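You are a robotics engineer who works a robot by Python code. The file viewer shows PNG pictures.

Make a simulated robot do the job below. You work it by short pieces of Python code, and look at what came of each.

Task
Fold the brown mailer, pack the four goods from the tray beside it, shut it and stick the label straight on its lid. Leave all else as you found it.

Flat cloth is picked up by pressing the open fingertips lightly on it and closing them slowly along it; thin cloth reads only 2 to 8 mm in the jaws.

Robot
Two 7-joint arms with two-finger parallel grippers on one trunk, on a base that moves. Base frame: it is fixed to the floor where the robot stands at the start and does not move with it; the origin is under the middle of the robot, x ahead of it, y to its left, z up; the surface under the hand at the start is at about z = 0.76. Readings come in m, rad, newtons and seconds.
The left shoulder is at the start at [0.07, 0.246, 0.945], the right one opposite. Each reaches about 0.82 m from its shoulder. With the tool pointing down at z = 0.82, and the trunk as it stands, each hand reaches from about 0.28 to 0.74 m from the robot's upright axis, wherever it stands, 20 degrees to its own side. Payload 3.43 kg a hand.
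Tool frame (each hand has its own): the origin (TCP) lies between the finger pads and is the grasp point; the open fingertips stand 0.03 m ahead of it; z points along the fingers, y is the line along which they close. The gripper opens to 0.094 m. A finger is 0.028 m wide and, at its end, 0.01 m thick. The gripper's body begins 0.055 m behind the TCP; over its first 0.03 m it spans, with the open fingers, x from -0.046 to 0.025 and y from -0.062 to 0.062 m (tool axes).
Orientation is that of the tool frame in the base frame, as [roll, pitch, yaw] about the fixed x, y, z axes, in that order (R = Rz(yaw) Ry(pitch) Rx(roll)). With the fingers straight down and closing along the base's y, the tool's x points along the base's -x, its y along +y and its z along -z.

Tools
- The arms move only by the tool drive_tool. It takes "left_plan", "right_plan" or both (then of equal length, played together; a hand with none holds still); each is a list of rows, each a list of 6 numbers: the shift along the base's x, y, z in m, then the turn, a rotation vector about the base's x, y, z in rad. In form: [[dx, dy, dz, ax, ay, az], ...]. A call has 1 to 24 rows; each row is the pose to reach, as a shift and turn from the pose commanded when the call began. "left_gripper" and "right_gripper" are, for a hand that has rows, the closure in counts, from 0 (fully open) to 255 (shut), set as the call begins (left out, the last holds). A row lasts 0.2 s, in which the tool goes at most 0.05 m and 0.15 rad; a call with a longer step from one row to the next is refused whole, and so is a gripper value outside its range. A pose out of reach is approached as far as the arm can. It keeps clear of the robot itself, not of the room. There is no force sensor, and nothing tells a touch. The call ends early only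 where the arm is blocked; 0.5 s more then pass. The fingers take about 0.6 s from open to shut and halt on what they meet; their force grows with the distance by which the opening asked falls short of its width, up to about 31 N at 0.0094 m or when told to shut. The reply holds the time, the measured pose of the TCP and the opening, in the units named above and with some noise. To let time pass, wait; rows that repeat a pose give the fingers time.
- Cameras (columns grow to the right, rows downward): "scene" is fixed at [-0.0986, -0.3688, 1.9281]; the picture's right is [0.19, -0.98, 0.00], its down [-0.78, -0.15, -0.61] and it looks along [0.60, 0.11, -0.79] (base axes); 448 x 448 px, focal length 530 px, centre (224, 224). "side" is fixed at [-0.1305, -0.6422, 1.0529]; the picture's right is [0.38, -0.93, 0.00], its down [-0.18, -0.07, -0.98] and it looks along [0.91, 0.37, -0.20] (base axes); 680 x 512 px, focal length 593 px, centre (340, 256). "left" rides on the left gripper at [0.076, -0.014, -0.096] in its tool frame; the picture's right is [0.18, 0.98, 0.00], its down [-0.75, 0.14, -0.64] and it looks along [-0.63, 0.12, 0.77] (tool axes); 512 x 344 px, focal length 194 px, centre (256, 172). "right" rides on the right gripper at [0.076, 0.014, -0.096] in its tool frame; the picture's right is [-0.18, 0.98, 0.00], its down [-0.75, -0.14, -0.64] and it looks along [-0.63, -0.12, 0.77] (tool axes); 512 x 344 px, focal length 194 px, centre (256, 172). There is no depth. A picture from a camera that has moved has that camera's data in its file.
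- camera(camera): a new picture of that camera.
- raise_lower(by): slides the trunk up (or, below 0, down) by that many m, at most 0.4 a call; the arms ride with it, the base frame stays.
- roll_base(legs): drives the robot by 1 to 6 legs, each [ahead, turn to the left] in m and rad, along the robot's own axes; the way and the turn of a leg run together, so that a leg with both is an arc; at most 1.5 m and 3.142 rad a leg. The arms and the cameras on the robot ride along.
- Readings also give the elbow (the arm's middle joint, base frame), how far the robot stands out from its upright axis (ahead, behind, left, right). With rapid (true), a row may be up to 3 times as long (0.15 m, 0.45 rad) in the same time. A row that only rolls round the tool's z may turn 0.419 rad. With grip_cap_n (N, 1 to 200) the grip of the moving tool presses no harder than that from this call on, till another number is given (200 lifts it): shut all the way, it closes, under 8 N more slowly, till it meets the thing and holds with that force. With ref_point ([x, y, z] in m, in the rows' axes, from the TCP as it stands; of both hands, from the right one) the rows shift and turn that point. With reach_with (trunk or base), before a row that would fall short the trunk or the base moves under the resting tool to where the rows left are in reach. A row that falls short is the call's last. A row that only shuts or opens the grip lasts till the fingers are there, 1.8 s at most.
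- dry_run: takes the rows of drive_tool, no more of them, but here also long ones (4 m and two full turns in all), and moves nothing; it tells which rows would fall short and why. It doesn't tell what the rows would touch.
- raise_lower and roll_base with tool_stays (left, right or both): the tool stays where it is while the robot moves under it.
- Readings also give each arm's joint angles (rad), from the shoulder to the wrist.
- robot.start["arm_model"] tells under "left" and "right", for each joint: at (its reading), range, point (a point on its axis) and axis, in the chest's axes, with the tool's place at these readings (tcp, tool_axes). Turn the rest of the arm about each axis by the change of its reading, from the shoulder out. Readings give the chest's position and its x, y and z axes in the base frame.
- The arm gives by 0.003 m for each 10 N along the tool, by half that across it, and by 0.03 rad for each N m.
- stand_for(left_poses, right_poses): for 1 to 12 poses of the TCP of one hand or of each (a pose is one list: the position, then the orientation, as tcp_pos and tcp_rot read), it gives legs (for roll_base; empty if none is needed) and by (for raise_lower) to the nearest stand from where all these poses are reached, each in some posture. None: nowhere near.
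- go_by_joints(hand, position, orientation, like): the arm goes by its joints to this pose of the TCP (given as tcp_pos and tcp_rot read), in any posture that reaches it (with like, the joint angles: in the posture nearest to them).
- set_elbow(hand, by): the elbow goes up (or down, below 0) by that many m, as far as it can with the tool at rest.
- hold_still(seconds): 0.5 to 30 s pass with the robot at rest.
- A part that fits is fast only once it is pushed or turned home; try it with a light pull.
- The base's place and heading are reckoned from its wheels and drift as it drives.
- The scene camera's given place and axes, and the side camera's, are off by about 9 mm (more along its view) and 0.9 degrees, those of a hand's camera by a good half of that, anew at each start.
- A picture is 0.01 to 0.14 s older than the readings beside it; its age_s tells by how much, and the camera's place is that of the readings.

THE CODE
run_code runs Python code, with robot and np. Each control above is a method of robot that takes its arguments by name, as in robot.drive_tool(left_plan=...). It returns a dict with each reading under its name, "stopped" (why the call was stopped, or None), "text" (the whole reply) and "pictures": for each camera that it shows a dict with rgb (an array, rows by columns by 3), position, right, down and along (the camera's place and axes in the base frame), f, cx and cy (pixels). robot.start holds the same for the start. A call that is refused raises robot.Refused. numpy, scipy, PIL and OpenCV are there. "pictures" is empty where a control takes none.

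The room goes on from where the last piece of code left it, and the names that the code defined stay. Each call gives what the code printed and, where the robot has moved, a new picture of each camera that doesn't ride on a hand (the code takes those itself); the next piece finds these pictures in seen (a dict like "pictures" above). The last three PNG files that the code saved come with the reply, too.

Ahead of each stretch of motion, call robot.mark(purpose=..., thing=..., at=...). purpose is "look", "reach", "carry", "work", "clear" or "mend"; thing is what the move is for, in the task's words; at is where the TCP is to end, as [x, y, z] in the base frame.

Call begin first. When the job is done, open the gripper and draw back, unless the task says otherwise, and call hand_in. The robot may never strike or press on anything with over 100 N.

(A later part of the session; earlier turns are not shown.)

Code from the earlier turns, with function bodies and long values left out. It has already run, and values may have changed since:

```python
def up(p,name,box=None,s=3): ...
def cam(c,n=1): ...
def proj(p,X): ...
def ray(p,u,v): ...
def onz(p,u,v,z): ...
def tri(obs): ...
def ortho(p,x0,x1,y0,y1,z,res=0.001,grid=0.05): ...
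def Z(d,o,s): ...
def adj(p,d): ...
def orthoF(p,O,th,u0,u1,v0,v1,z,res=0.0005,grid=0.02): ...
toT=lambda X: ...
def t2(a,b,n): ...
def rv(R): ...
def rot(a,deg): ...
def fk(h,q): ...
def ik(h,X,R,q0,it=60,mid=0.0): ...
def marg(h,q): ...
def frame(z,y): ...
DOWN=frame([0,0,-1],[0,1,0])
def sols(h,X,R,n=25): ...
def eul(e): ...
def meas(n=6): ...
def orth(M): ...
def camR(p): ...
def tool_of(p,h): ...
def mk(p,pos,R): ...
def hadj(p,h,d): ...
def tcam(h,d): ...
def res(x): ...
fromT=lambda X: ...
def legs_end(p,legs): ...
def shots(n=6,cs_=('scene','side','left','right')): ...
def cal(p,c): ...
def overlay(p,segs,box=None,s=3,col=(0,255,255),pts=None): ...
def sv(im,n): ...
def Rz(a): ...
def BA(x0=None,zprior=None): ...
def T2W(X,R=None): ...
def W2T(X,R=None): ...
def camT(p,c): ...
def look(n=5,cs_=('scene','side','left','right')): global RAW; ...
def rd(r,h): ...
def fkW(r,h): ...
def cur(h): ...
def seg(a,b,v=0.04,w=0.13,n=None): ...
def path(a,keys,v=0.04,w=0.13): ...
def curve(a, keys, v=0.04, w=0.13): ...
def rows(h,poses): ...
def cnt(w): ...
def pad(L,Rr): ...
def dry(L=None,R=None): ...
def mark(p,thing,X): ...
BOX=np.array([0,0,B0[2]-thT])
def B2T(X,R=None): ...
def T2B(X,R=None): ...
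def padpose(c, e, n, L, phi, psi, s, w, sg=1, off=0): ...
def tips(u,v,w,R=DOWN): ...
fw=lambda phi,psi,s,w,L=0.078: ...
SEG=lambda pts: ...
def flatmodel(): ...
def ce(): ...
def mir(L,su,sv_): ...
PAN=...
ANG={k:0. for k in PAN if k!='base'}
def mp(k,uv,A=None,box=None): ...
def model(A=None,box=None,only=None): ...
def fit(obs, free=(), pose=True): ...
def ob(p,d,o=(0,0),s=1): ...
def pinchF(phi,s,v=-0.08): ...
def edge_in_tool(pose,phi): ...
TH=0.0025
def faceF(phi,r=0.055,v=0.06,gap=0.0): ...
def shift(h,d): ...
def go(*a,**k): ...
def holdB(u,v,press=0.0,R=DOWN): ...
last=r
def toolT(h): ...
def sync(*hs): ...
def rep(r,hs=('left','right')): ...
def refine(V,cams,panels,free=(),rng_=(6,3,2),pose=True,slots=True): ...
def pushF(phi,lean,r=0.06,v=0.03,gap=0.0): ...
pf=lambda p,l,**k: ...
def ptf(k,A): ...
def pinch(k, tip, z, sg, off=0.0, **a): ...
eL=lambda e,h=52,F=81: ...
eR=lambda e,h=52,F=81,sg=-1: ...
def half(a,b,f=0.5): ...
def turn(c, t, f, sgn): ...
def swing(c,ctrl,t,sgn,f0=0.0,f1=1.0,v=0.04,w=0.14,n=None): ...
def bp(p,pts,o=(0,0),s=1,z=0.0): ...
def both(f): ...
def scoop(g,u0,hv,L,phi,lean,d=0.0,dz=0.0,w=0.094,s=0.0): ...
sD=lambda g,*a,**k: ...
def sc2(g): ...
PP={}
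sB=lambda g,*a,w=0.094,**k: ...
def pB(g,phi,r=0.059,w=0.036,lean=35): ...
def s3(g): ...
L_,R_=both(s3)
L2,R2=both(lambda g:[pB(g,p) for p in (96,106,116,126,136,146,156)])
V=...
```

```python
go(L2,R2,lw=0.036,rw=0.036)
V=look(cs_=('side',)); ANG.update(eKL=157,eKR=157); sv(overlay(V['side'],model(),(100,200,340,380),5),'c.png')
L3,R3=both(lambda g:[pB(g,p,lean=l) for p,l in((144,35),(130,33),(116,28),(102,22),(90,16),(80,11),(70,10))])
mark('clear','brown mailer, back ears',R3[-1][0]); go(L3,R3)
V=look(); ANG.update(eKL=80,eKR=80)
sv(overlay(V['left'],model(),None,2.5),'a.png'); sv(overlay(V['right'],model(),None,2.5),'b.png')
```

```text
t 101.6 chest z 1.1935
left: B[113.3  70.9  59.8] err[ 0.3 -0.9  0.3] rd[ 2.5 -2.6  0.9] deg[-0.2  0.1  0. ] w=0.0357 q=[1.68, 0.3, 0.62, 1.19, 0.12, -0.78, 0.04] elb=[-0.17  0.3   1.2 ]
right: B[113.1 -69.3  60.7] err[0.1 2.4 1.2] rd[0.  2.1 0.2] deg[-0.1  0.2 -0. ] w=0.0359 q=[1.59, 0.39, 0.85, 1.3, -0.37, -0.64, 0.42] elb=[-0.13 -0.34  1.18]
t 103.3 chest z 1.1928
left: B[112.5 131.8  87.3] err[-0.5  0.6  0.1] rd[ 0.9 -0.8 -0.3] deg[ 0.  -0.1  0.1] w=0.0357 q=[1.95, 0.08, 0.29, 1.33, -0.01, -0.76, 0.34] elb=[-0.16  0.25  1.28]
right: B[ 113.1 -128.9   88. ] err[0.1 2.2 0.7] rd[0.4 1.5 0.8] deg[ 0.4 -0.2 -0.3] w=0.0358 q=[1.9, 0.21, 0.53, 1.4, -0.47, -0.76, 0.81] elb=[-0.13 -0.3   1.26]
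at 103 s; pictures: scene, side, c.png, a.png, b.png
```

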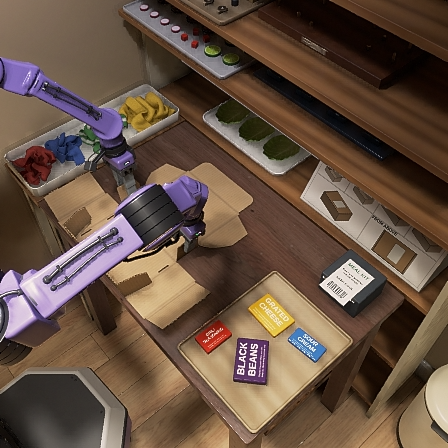

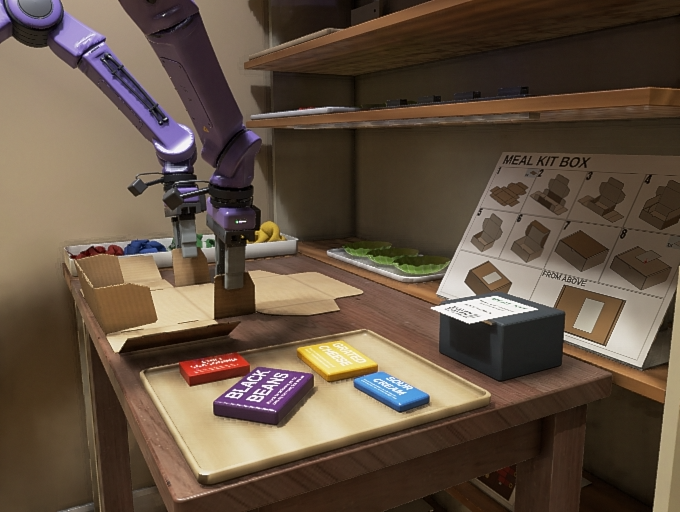

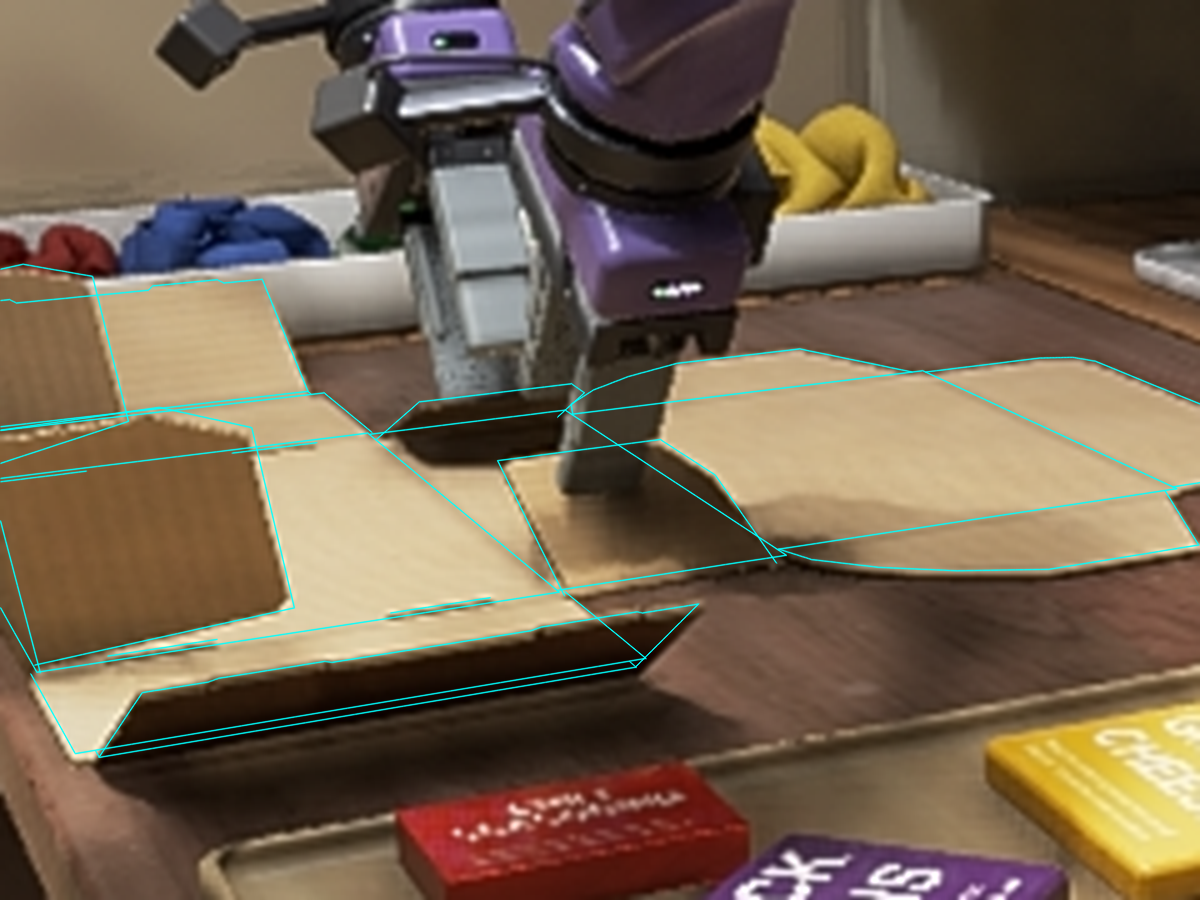

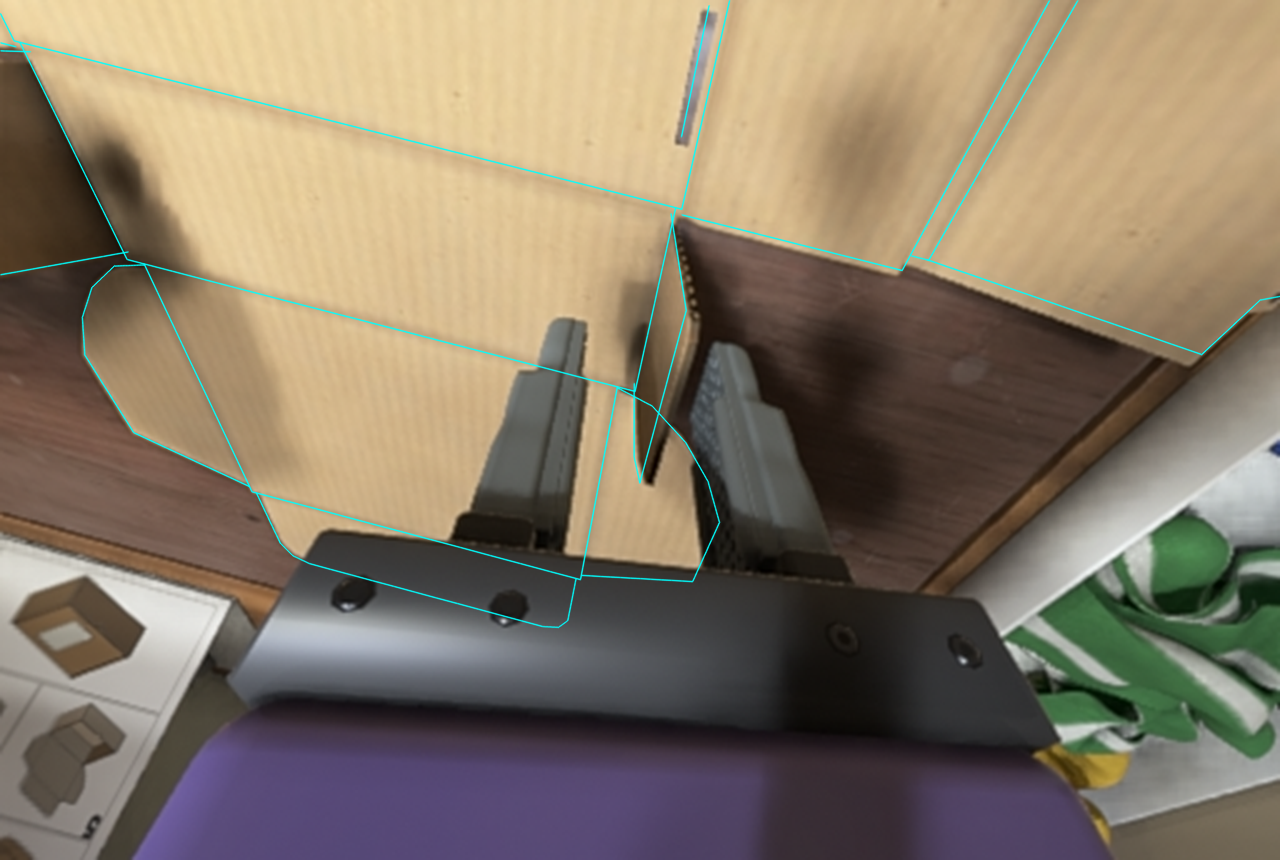

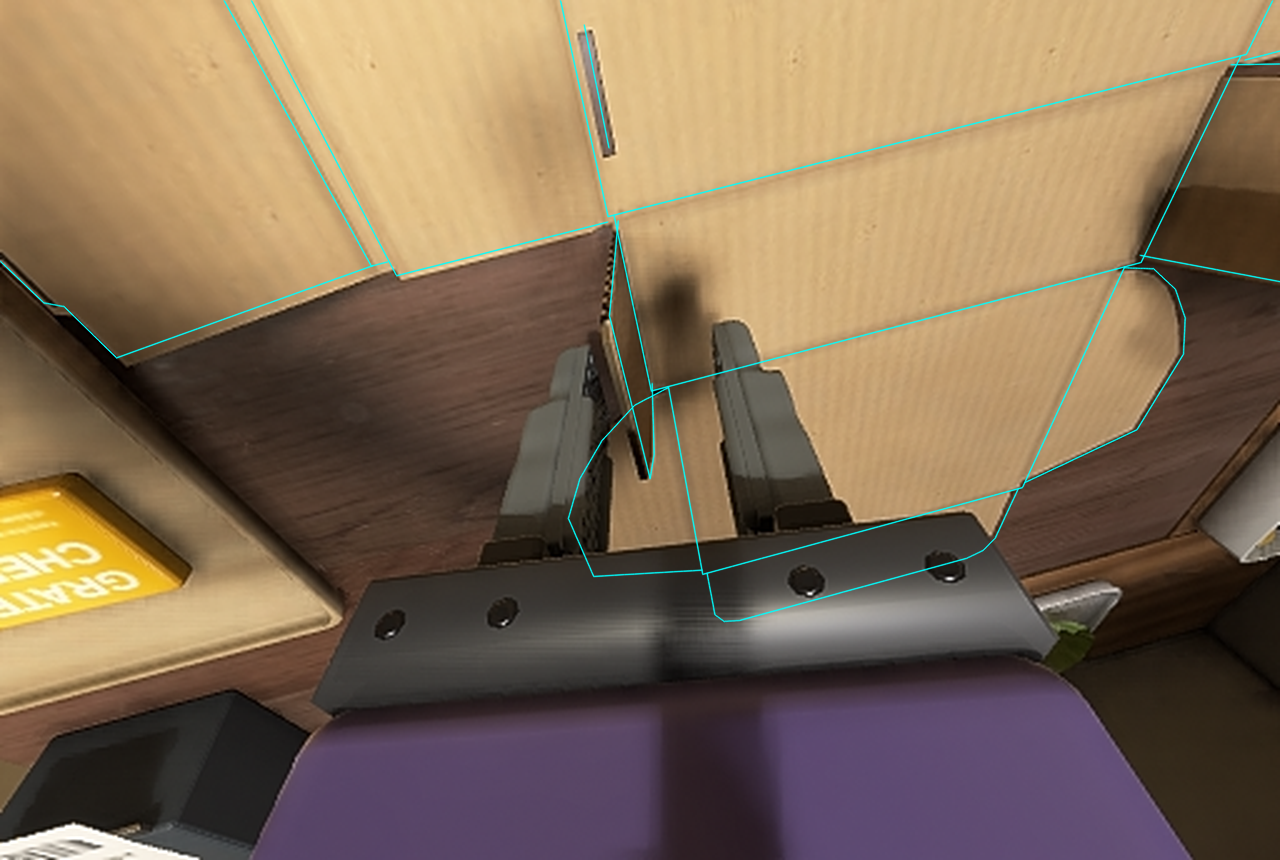

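```python
V=look(5)
sv(overlay(V['scene'],model(),(60,90,400,370),3),'a.png')
sv(overlay(V['side'],model(),(0,120,680,512),1.6),'b.png')
im=np.vstack([overlay(V['left'],model(),None,2),overlay(V['right'],model(),None,2)]); sv(im,'c.png')
rep(last)
```

```text
left: B[112.5 131.8  87.3] err[-0.5  0.6  0.1] rd[ 0.9 -0.8 -0.3] deg[ 0.  -0.1  0.1] w=0.0357 q=[1.95, 0.08, 0.29, 1.33, -0.01, -0.76, 0.34] elb=[-0.16  0.25  1.28]
right: B[ 113.1 -128.9   88. ] err[0.1 2.2 0.7] rd[0.4 1.5 0.8] deg[ 0.4 -0.2 -0.3] w=0.0358 q=[1.9, 0.21, 0.53, 1.4, -0.47, -0.76, 0.81] elb=[-0.13 -0.3   1.26]
at 103 s; pictures: a.png, b.png, c.png
```

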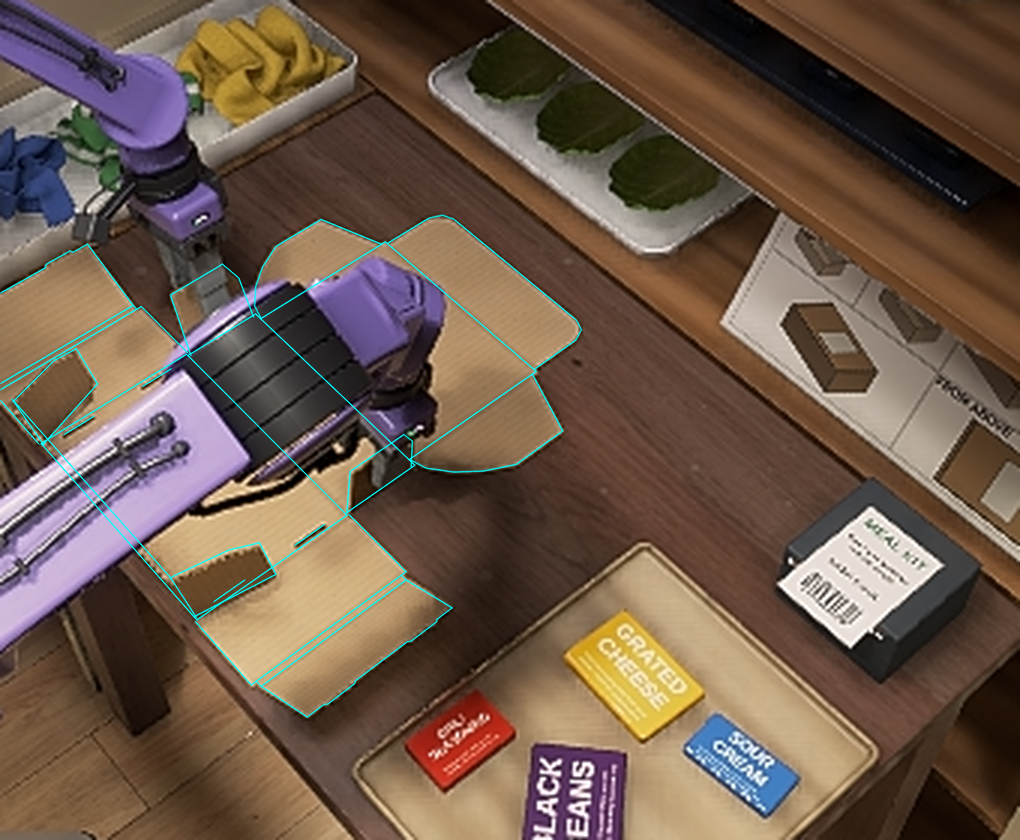

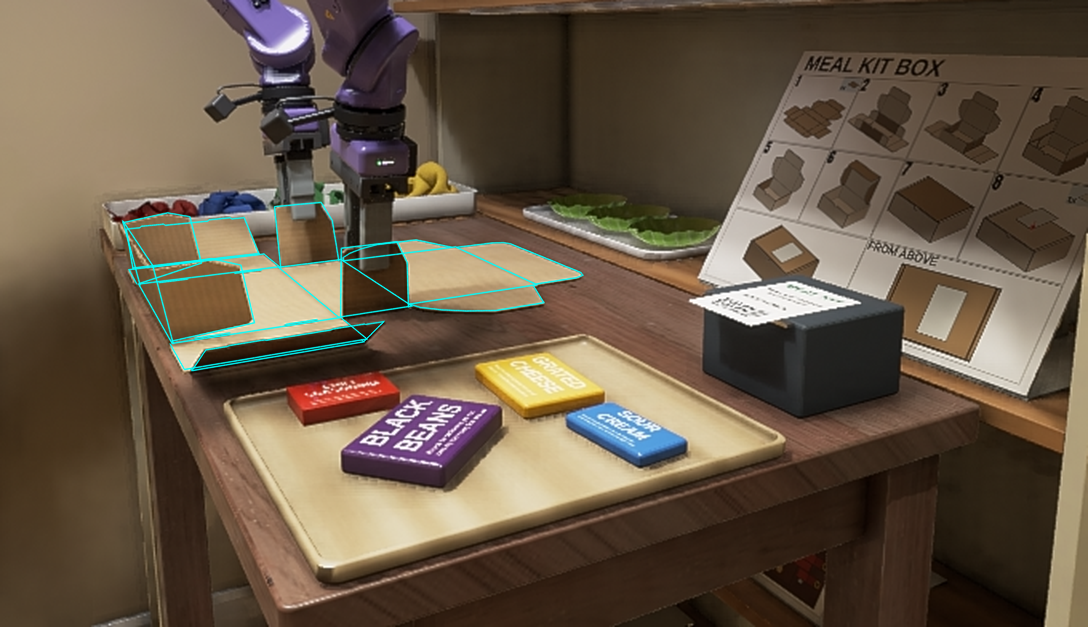

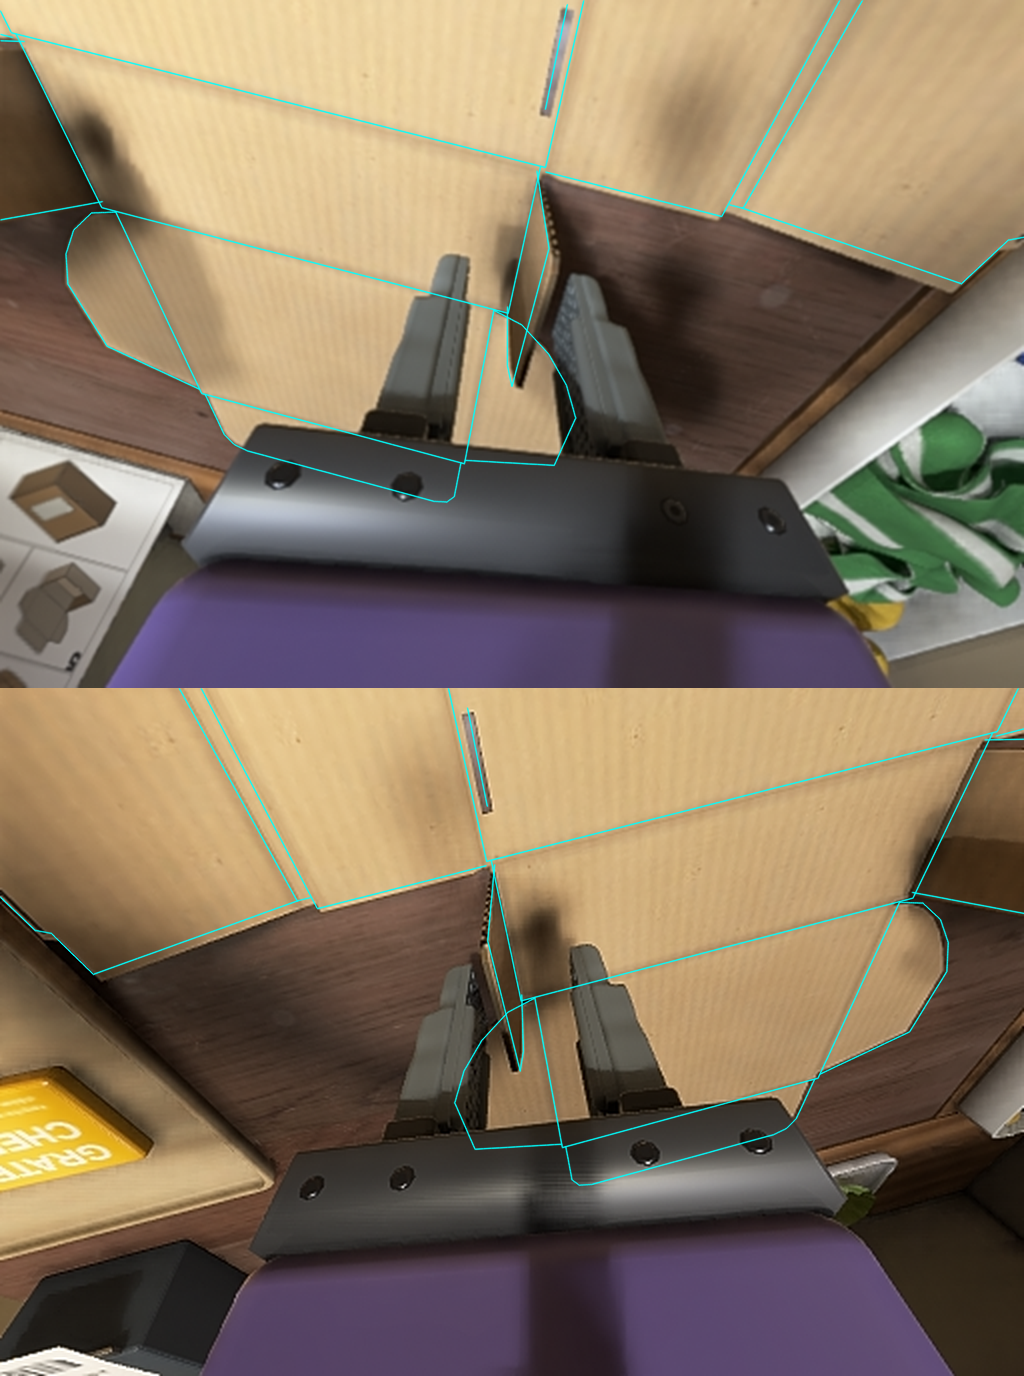

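```python
def tiltR(deg,R=DOWN): return rot([0,1,0],-deg)@R     # top of the hand leans toward the robot
print(tiltR(20)[:,2])
def earpiv(g,K,tilt,d=58,h=55,back=0.014,du=0.0005):
    A=dict(ANG); k='eKL' if g>0 else 'eKR'; A.update({'K':K,k:90}); R,t=ptf(k,A)
    X=R@np.array([(80.5+h)/1000,g*(121.8+d)/1000,-TH/2])+t+[du,0,0]; Rt=tiltR(tilt)
    return B2T(X-(0.03-back)*Rt[:,2],Rt)
for K in (0,45,87): print(K,(T2B(earpiv(-1,K,K*20/87)[0])*1000).round(1))
cl,cr=cur('left'),cur('right')
Rh=tiltR(14)
h0=holdB(0.030,0.038,-0.012,Rh); h1=holdB(0.030,0.038,0.009,Rh)
h0=B2T(T2B(h1[0])+[0,0,0.022],Rh)
L=curve(cl,[(cl[0]+[0,0,0.075],cl[1]),(h0[0]+[0,0,0.11],h0[1]),h0],v=0.035)+seg(h0,h1,n=2)
for p in L: print((T2B(p[0]+0.03*p[1][:,2])*1000).round(0),end=' ')
Rr=seg(cr,earpiv(-1,0,0),n=4)
dry(L,Rr)
arc=[earpiv(-1,K,K*20/87) for K in np.linspace(0,87,13)[1:]]
dry(None,Rr+arc)
```

```text
[ 0.34202014  0.         -0.93969262]
0 [ 136.  -121.8   72.7]
45 [  76.  -121.8   94.4]
87 [  20.5 -121.8   71.7]
[108. 120.  87.] [ 92. 103. 104.] [ 72.  83. 105.] [54. 64. 93.] [40. 49. 72.] [32. 41. 44.] [30. 38. 14.] [30. 38.  3.] [30. 38. -8.] 9 rows: every row is in reach
16 rows: every row is in reach
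at 103 s; pictures: scene, side
```

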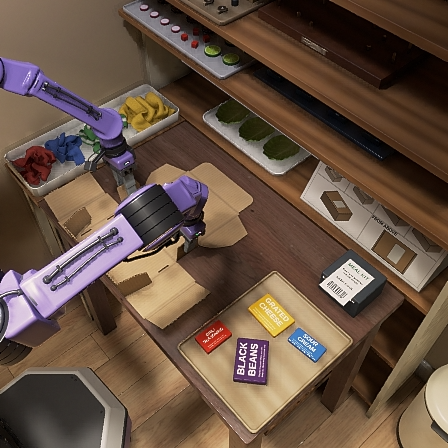

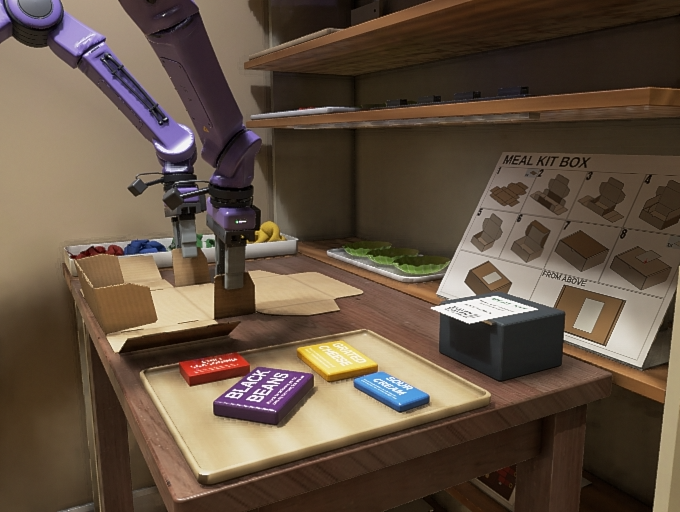

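```python
h1=holdB(0.030,0.038,0.0065,Rh); h0=B2T(T2B(h1[0])+[0,0,0.020],Rh)
L=curve(cl,[(cl[0]+[0,0,0.075],cl[1]),(h0[0]+[0,0,0.11],h0[1]),h0],v=0.035)+seg(h0,h1,n=2)
mark('reach','base and back ear of the mailer',h1[0])
go(L,seg(cr,earpiv(-1,0,0),n=6),lw=0.094,quiet=True)
go(None,[earpiv(-1,0,0)],rw=0.0,grip_cap_n=9)
V=look(3)
im=np.vstack([overlay(V['left'],model(),None,2),overlay(V['right'],model(),None,2)]); sv(im,'c.png')
```

```text
t 109.6 chest z 1.1978
left: B[22.8 36.5 32.9] err[ 0.1 -1.5  9.7] rd[ 1.3 -2.3 10.4] deg[-0.  -0.5 -0.1] w=0.0937 q=[1.95, -0.17, 0.4, 1.69, -1.42, -0.41, 1.79] elb=[-0.17  0.17  1.28]
right: B[ 137.5 -120.7   75. ] err[1.5 1.1 2.3] rd[2.4 1.7 3.2] deg[ 0.3 -0.1 -0.3] w=0.0064 q=[1.81, 0.02, 0.48, 1.15, -0.42, -0.94, 0.92] elb=[-0.13 -0.25  1.24]
at 110 s; pictures: scene, side, c.png
```

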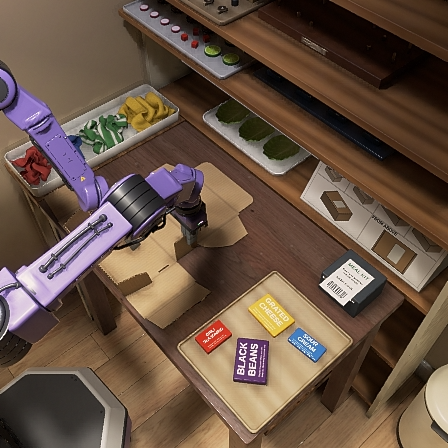

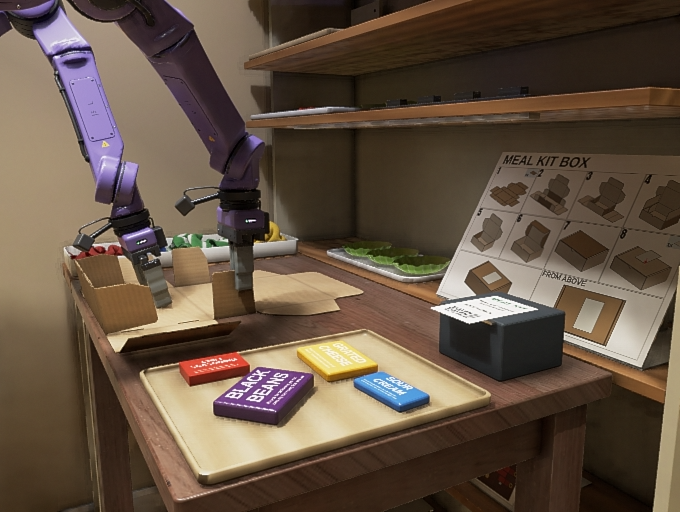

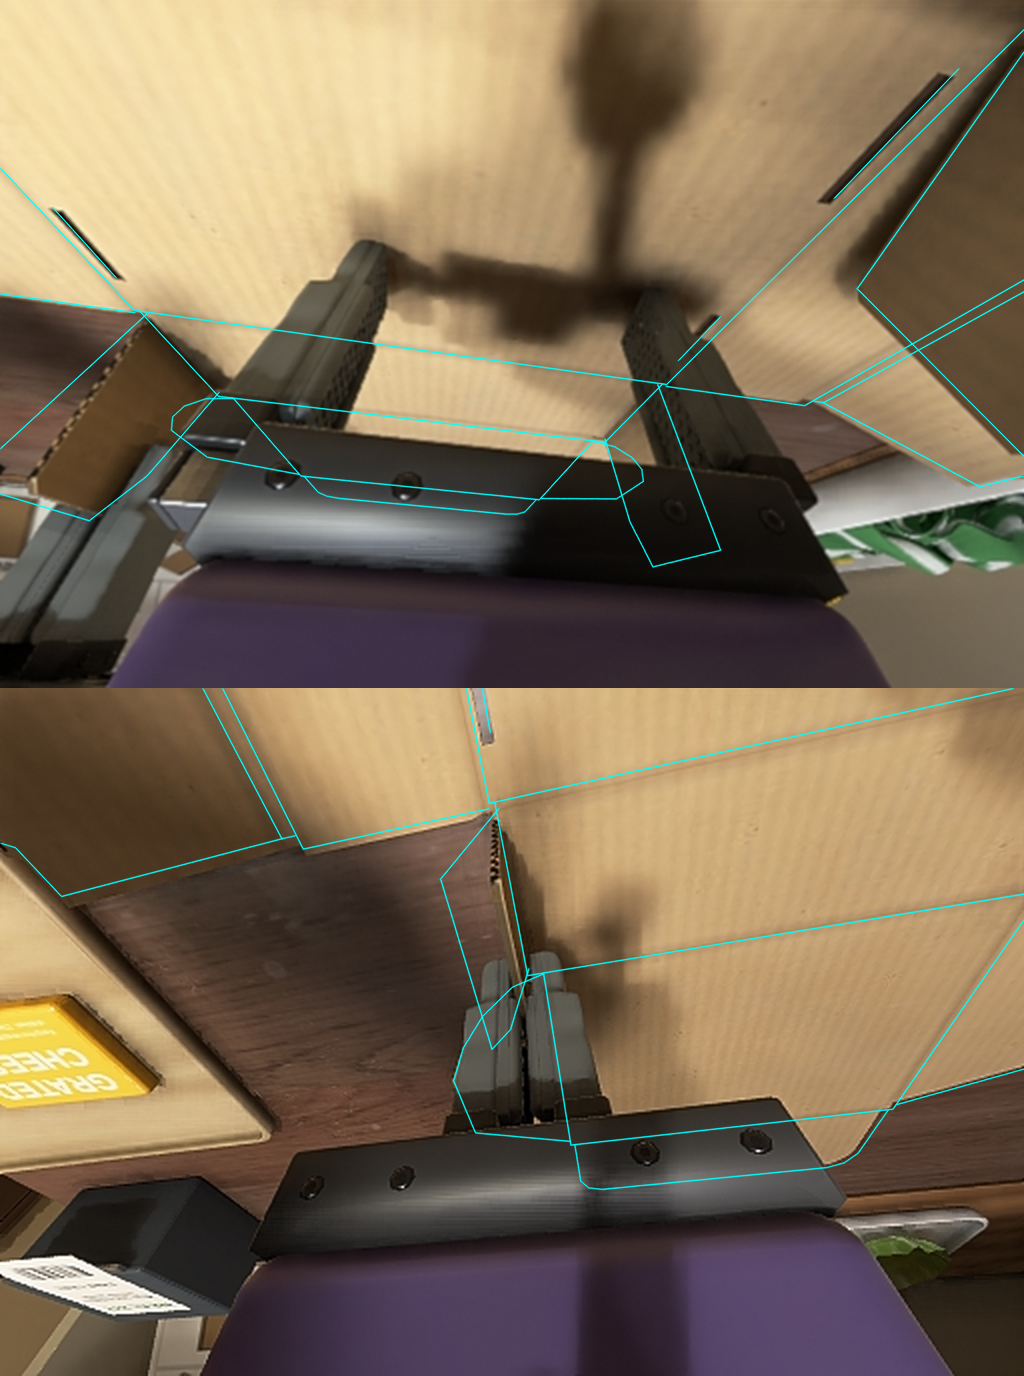

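```python
r=robot.camera(camera='right'); print(r.get('right_width'))
eoff=toolT('right')[0]-cur('right')[0]; eoff[1]=0; print(eoff)
dd,hh=58+eoff[2]*1000,55+eoff[0]*1000
def arcp(K):
    X,R=earpiv(-1,K,K*20/87,d=dd,h=hh); return X-eoff,R
print((arcp(0)[0]-cur('right')[0])*1000)
mark('work','back wall of the mailer',arcp(87)[0])
go(None,[arcp(K) for K in (0.5,4,10,17,24,31,38,45)])
V=look(3); ANG.update(K=45,eKR=90)
sv(overlay(V['side'],model(),(0,100,400,400),2.5),'b.png')
im=np.vstack([overlay(V['left'],model(),None,2),overlay(V['right'],model(),None,2)]); sv(im,'c.png')
```

```text
None
[0.00148828 0.         0.00226158]
[-1.90591468e-05  7.53196159e-03  0.00000000e+00]
t 111.8 chest z 1.1969
left: B[22.8 36.6 33.3] err[ 0.1 -1.4 10.1] rd[-0.1 -2.6  9.6] deg[ 0.1 -0.3 -0.9] w=0.0937 q=[1.95, -0.16, 0.4, 1.7, -1.43, -0.41, 1.78] elb=[-0.17  0.18  1.28]
right: B[  74.7 -122.7   94.8] err[ 0.7 -0.9  0.1] rd[ 2.9 -2.2  1.3] deg[-0.  -0.4 -0.4] w=0.0032 q=[2.12, -0.1, 0.32, 1.67, -0.69, -0.46, 1.15] elb=[-0.16 -0.22  1.32]
at 112 s; pictures: scene, side, b.png, c.png
```

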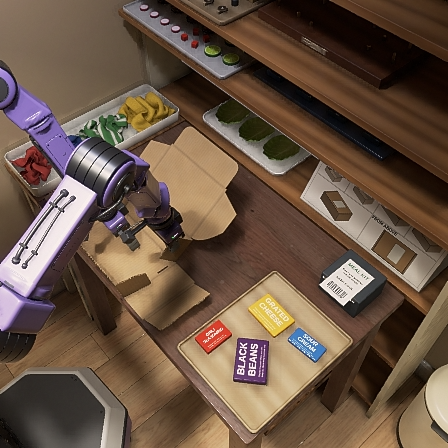

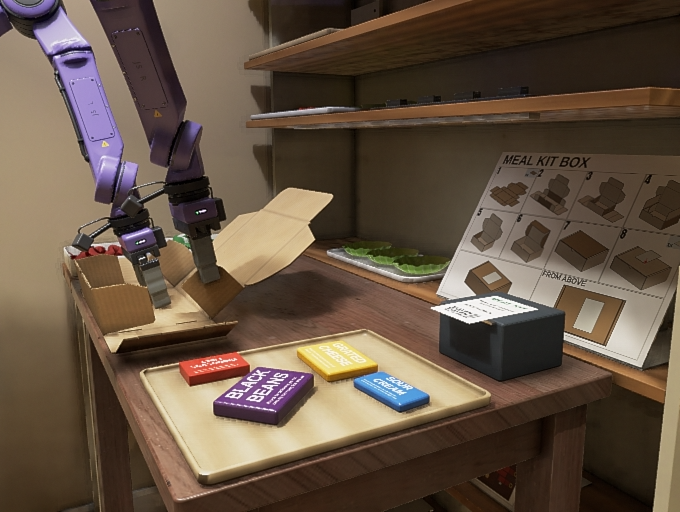

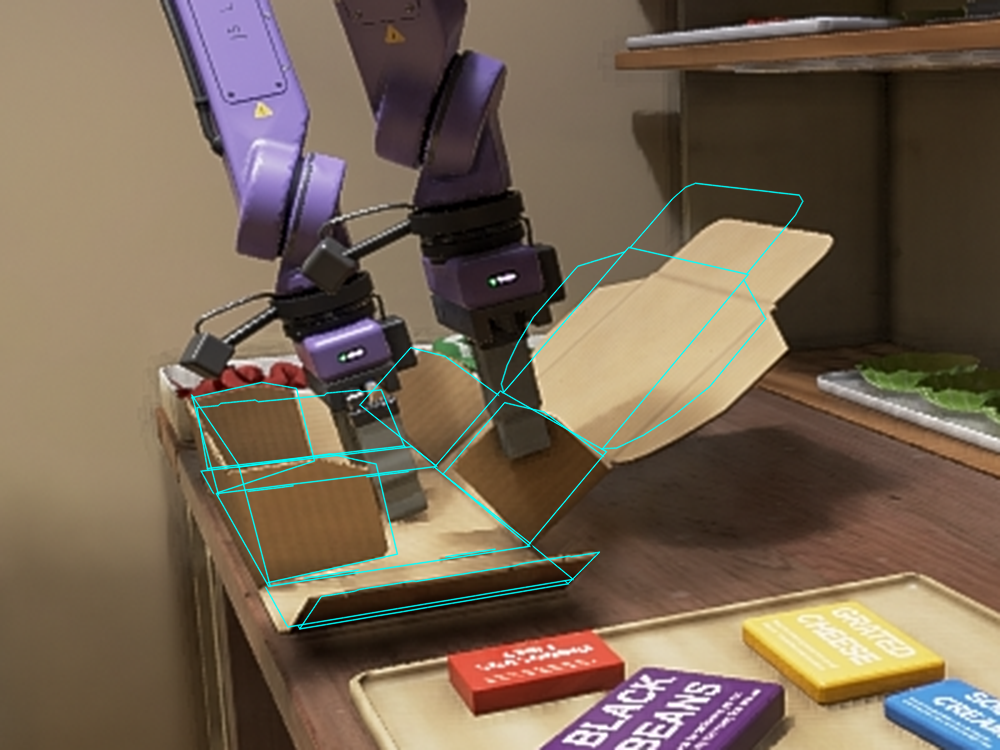

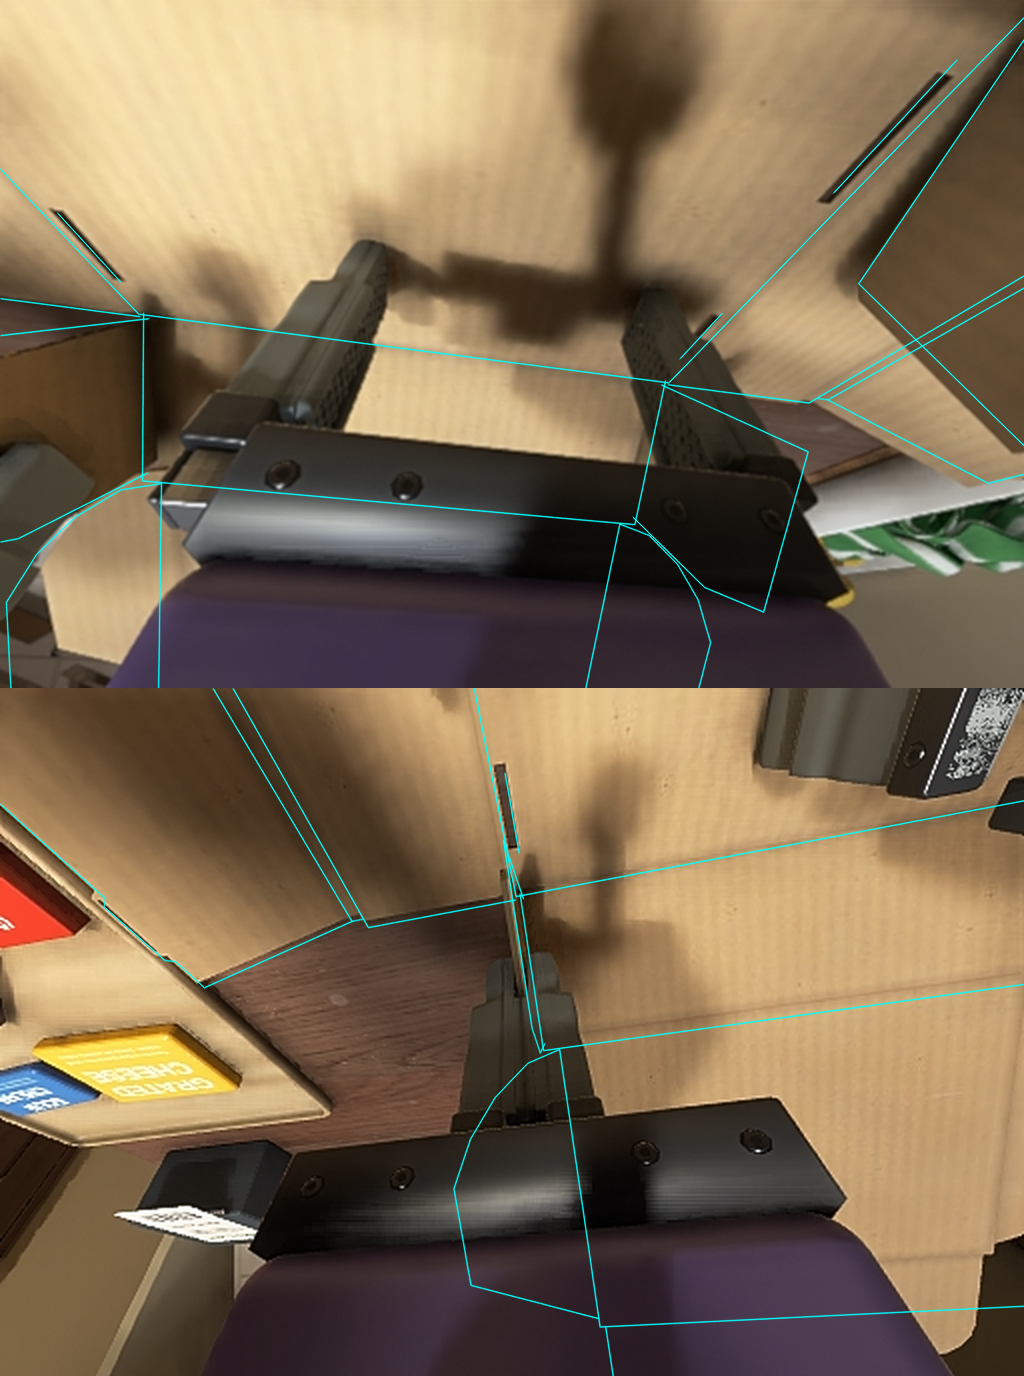

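```python
go(None,[arcp(K) for K in (52,59,66,73,79,84,87,88)])
V=look(4); ANG.update(K=86,lid=-2)
sv(overlay(V['side'],model(),(0,60,400,400),2.5),'b.png')
im=np.vstack([overlay(V['left'],model(),None,2),overlay(V['right'],model(),None,2)]); sv(im,'c.png')
```

```text
t 114.2 chest z 1.1946
left: B[20.7 36.1 33.2] err[-2.  -1.9 10. ] rd[-0.3 -2.5  9.7] deg[ 0.1 -0.7 -1. ] w=0.0937 q=[1.96, -0.16, 0.4, 1.69, -1.43, -0.41, 1.78] elb=[-0.17  0.18  1.27]
right: B[  15.2 -120.9   76.7] err[-0.5  0.9  6.6] rd[-1.   1.3  6.7] deg[-0.1 -1.1 -0.6] w=0.0035 q=[2.15, -0.14, 0.37, 1.96, -1.86, -0.45, 2.4] elb=[-0.16 -0.21  1.33]
at 114 s; pictures: scene, side, b.png, c.png
```

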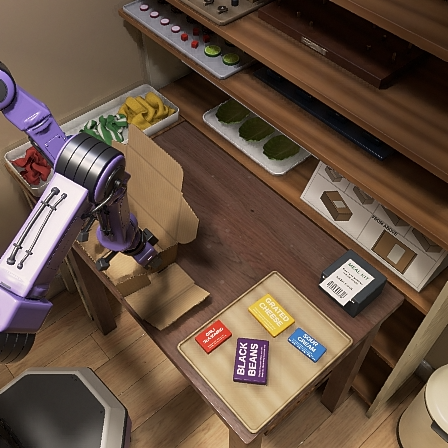

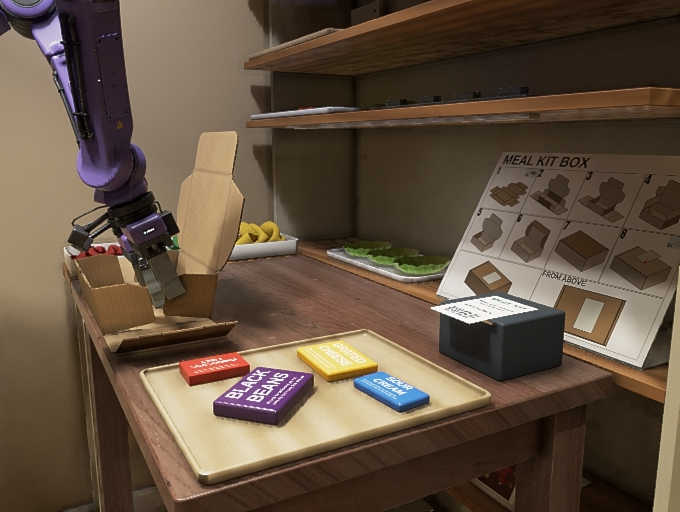

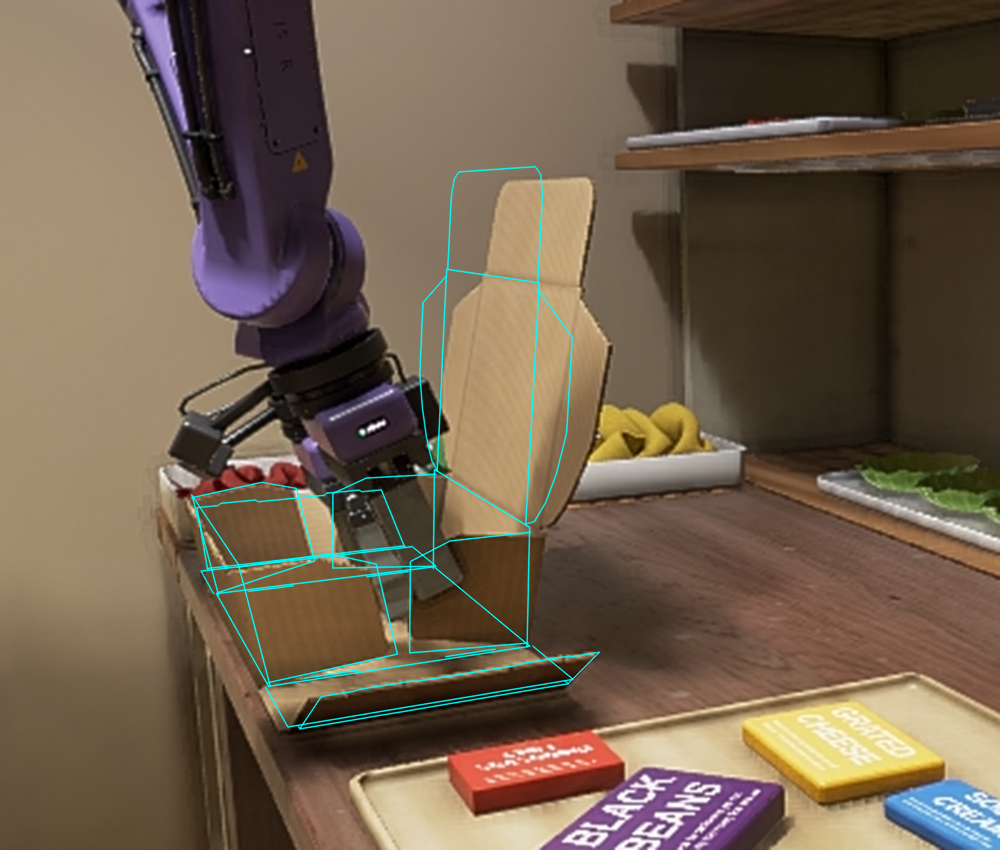

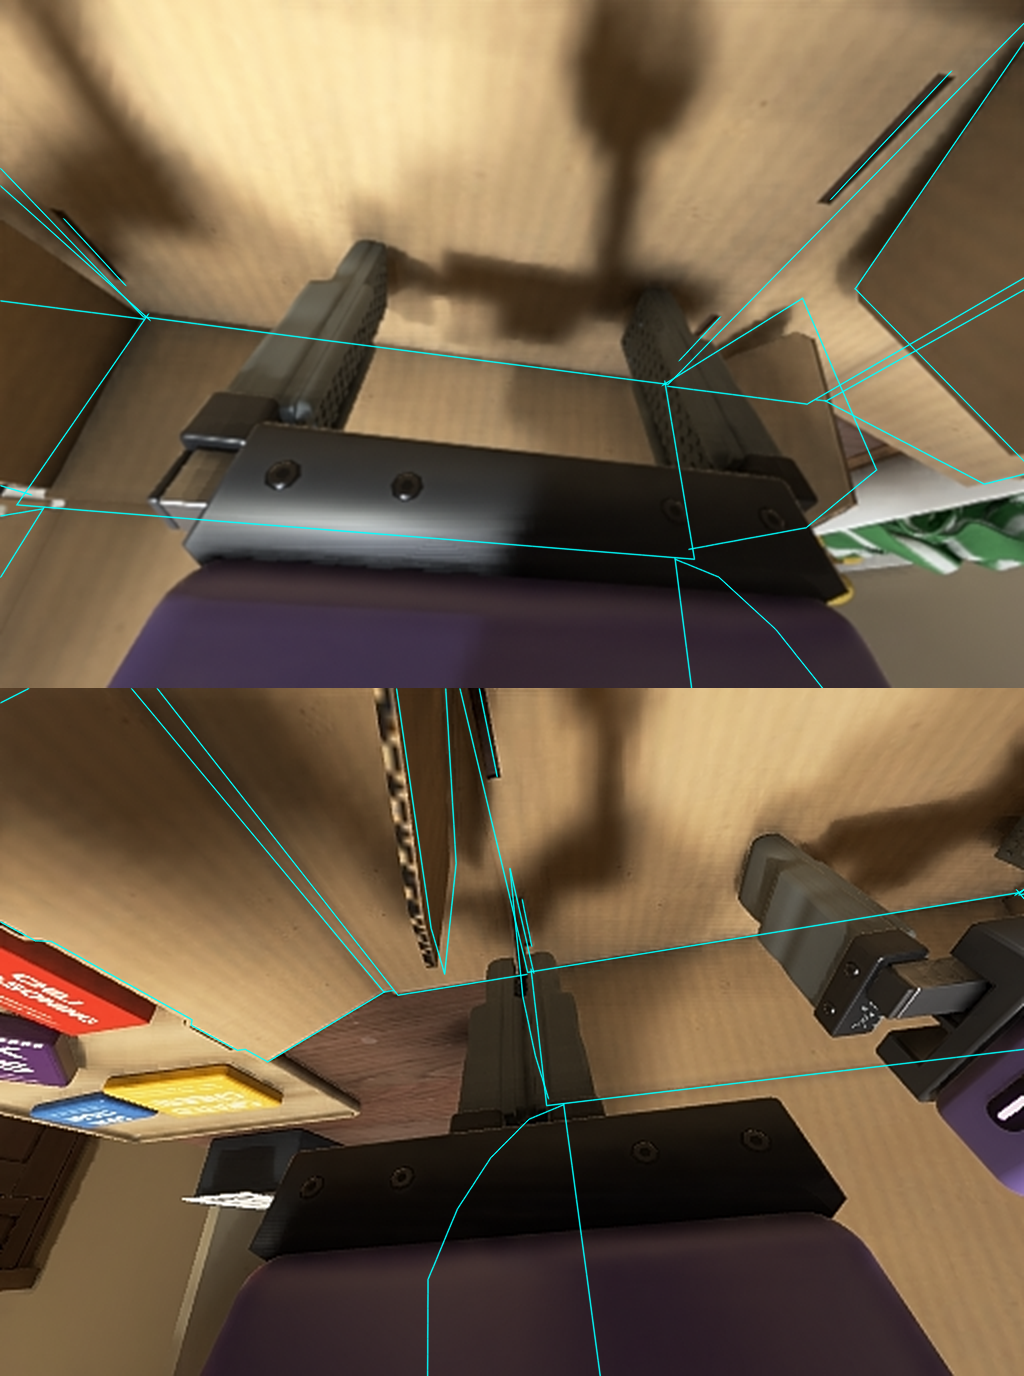

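```python
rep(last)
V=look(6)
fit(ob(V['side'],{('K',(160.5,-121.8)):(545,535),('lid',(317,-113.5)):(582,290),('dR',(287.6,-182)):(611,346),('eKR',(83,-198.4)):(411,640)},(0,60),2.5),free=['K','lid'],pose=False)
sv(overlay(V['side'],model(),(60,220,280,380),5),'b.png')
up(V['side'],'a.png',(60,220,280,380),5)
```

```text
left: B[20.7 36.1 33.2] err[-2.  -1.9 10. ] rd[-0.3 -2.5  9.7] deg[ 0.1 -0.7 -1. ] w=0.0937 q=[1.96, -0.16, 0.4, 1.69, -1.43, -0.41, 1.78] elb=[-0.17  0.18  1.27]
right: B[  15.2 -120.9   76.7] err[-0.5  0.9  6.6] rd[-1.   1.3  6.7] deg[-0.1 -1.1 -0.6] w=0.0035 q=[2.15, -0.14, 0.37, 1.96, -1.86, -0.45, 2.4] elb=[-0.16 -0.21  1.33]
BOX [-0.0527  0.0166] 0.29 {'K': np.float64(79.2), 'lid': np.float64(-2.3)} res [-0.6, -3.2, 0.1, -0.9, 0.2, -2.0, -0.1, -0.6]
at 114 s; pictures: b.png, a.png
```

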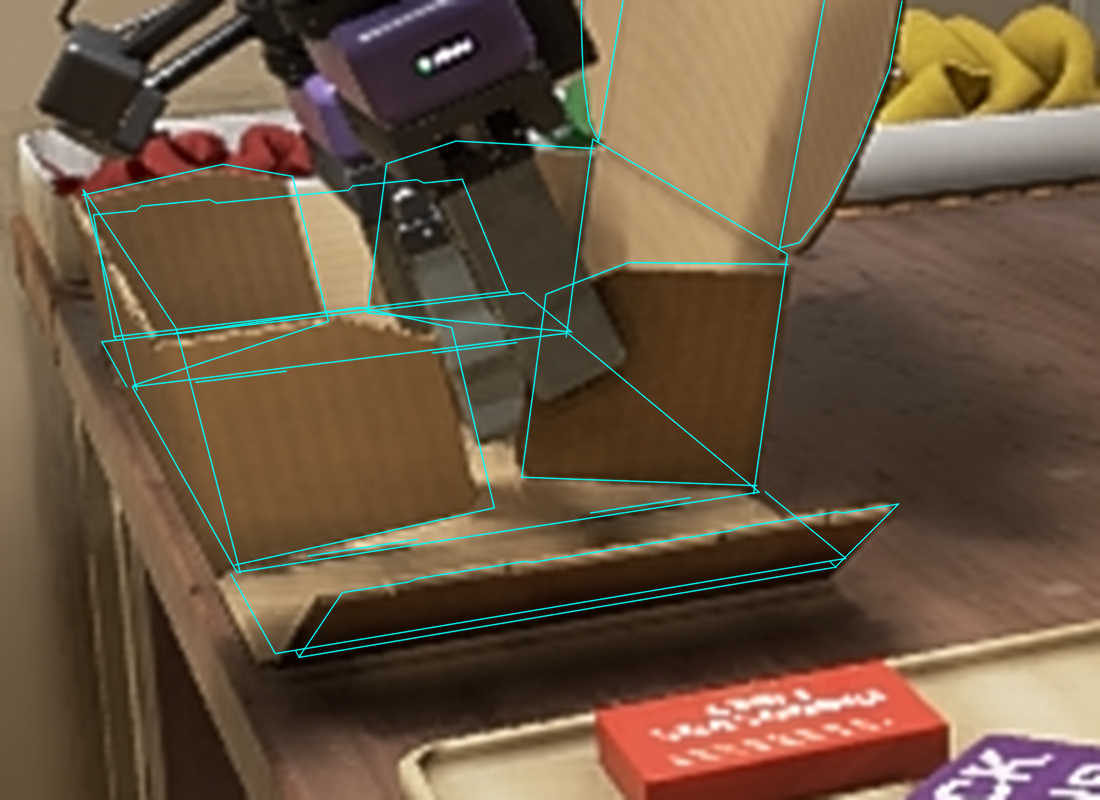

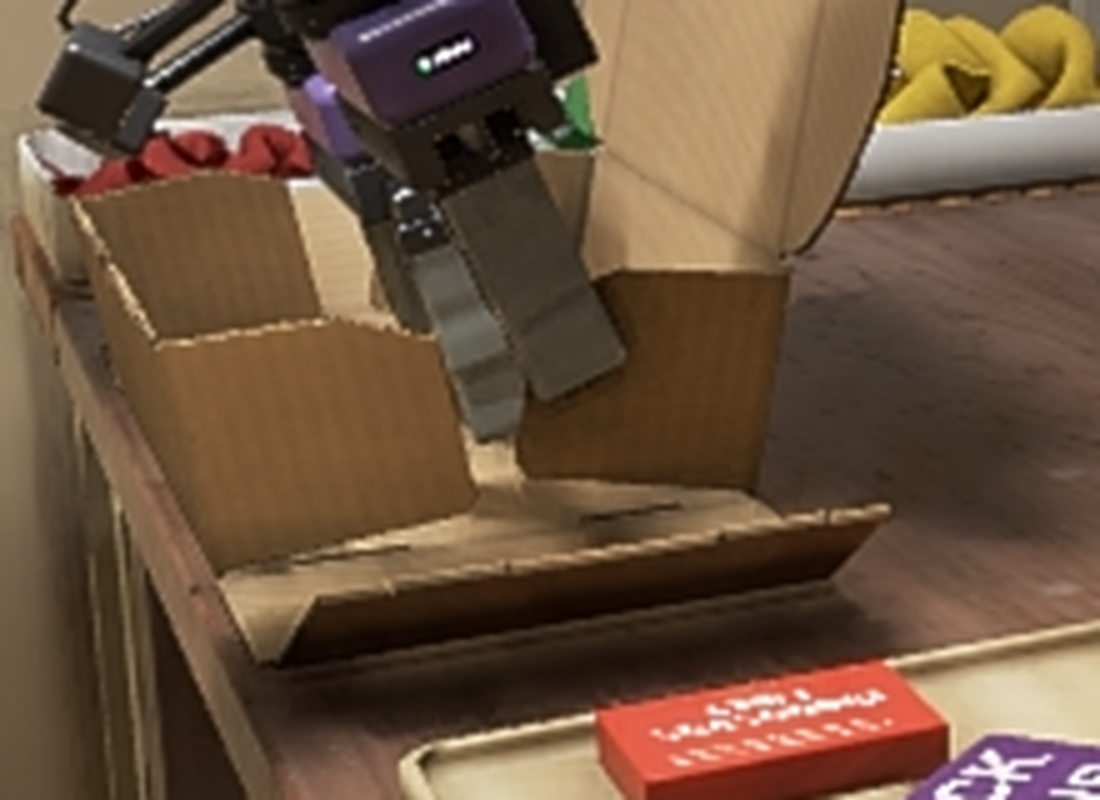

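```python
print(last['text'][-400:])
def about(p,c,axis,deg):
    Q=rot(axis,deg); return c+Q@(p[0]-c),Q@p[1]
cK=B2T([0.080,0,-0.00125]); aK=Rz(BOX[2])@[0,-1,0]
cl,cr=cur('left'),cur('right')
Rr=[cr,cr]+[about(cr,cK,aK,k) for k in (1.5,3,4.5,6,7)]
Rl=tiltR(8)
pre=tips(0.026,0.129,0.094,Rl)
L=curve(cl,[(cl[0]+[0,0,0.10],cl[1]),(pre[0]+[0,-0.05,0.03],pre[1]),pre],v=0.03)
for p in L: print((T2B(p[0]+0.03*p[1][:,2])*1000).round(0),end=' ')
print((T2B(Rr[-1][0])*1000).round(1))
dry(L,Rr)
```

```text
0.367, 1.958, -1.861, -0.447, 2.4]
right_elbow: [0.453, -0.0578, 1.3279]
right joints allow a turn about the tool's z of: [0.698, -0.698]
trunk travel left (down, up): [-0.775, 0.065]
robot x, y, heading: [0.2922, 0.2828, -0.588]
stands out: [0.503, 0.272, 0.309, 0.309]
chest position: [0.2896, 0.2866, 1.1946]
chest axes: [[0.8297, -0.5582, 0.0042], [0.5582, 0.8297, 0.0005], [-0.0038, 0.002, 1.0]]
[30. 39. 23.] [29. 44. 52.] [29. 54. 79.] [ 27.  74. 100.] [ 26. 102. 104.] [ 26. 129.  94.] [   7.5 -121.8   61.7]
7 rows: every row is in reach
at 114 s; pictures: scene, side
```

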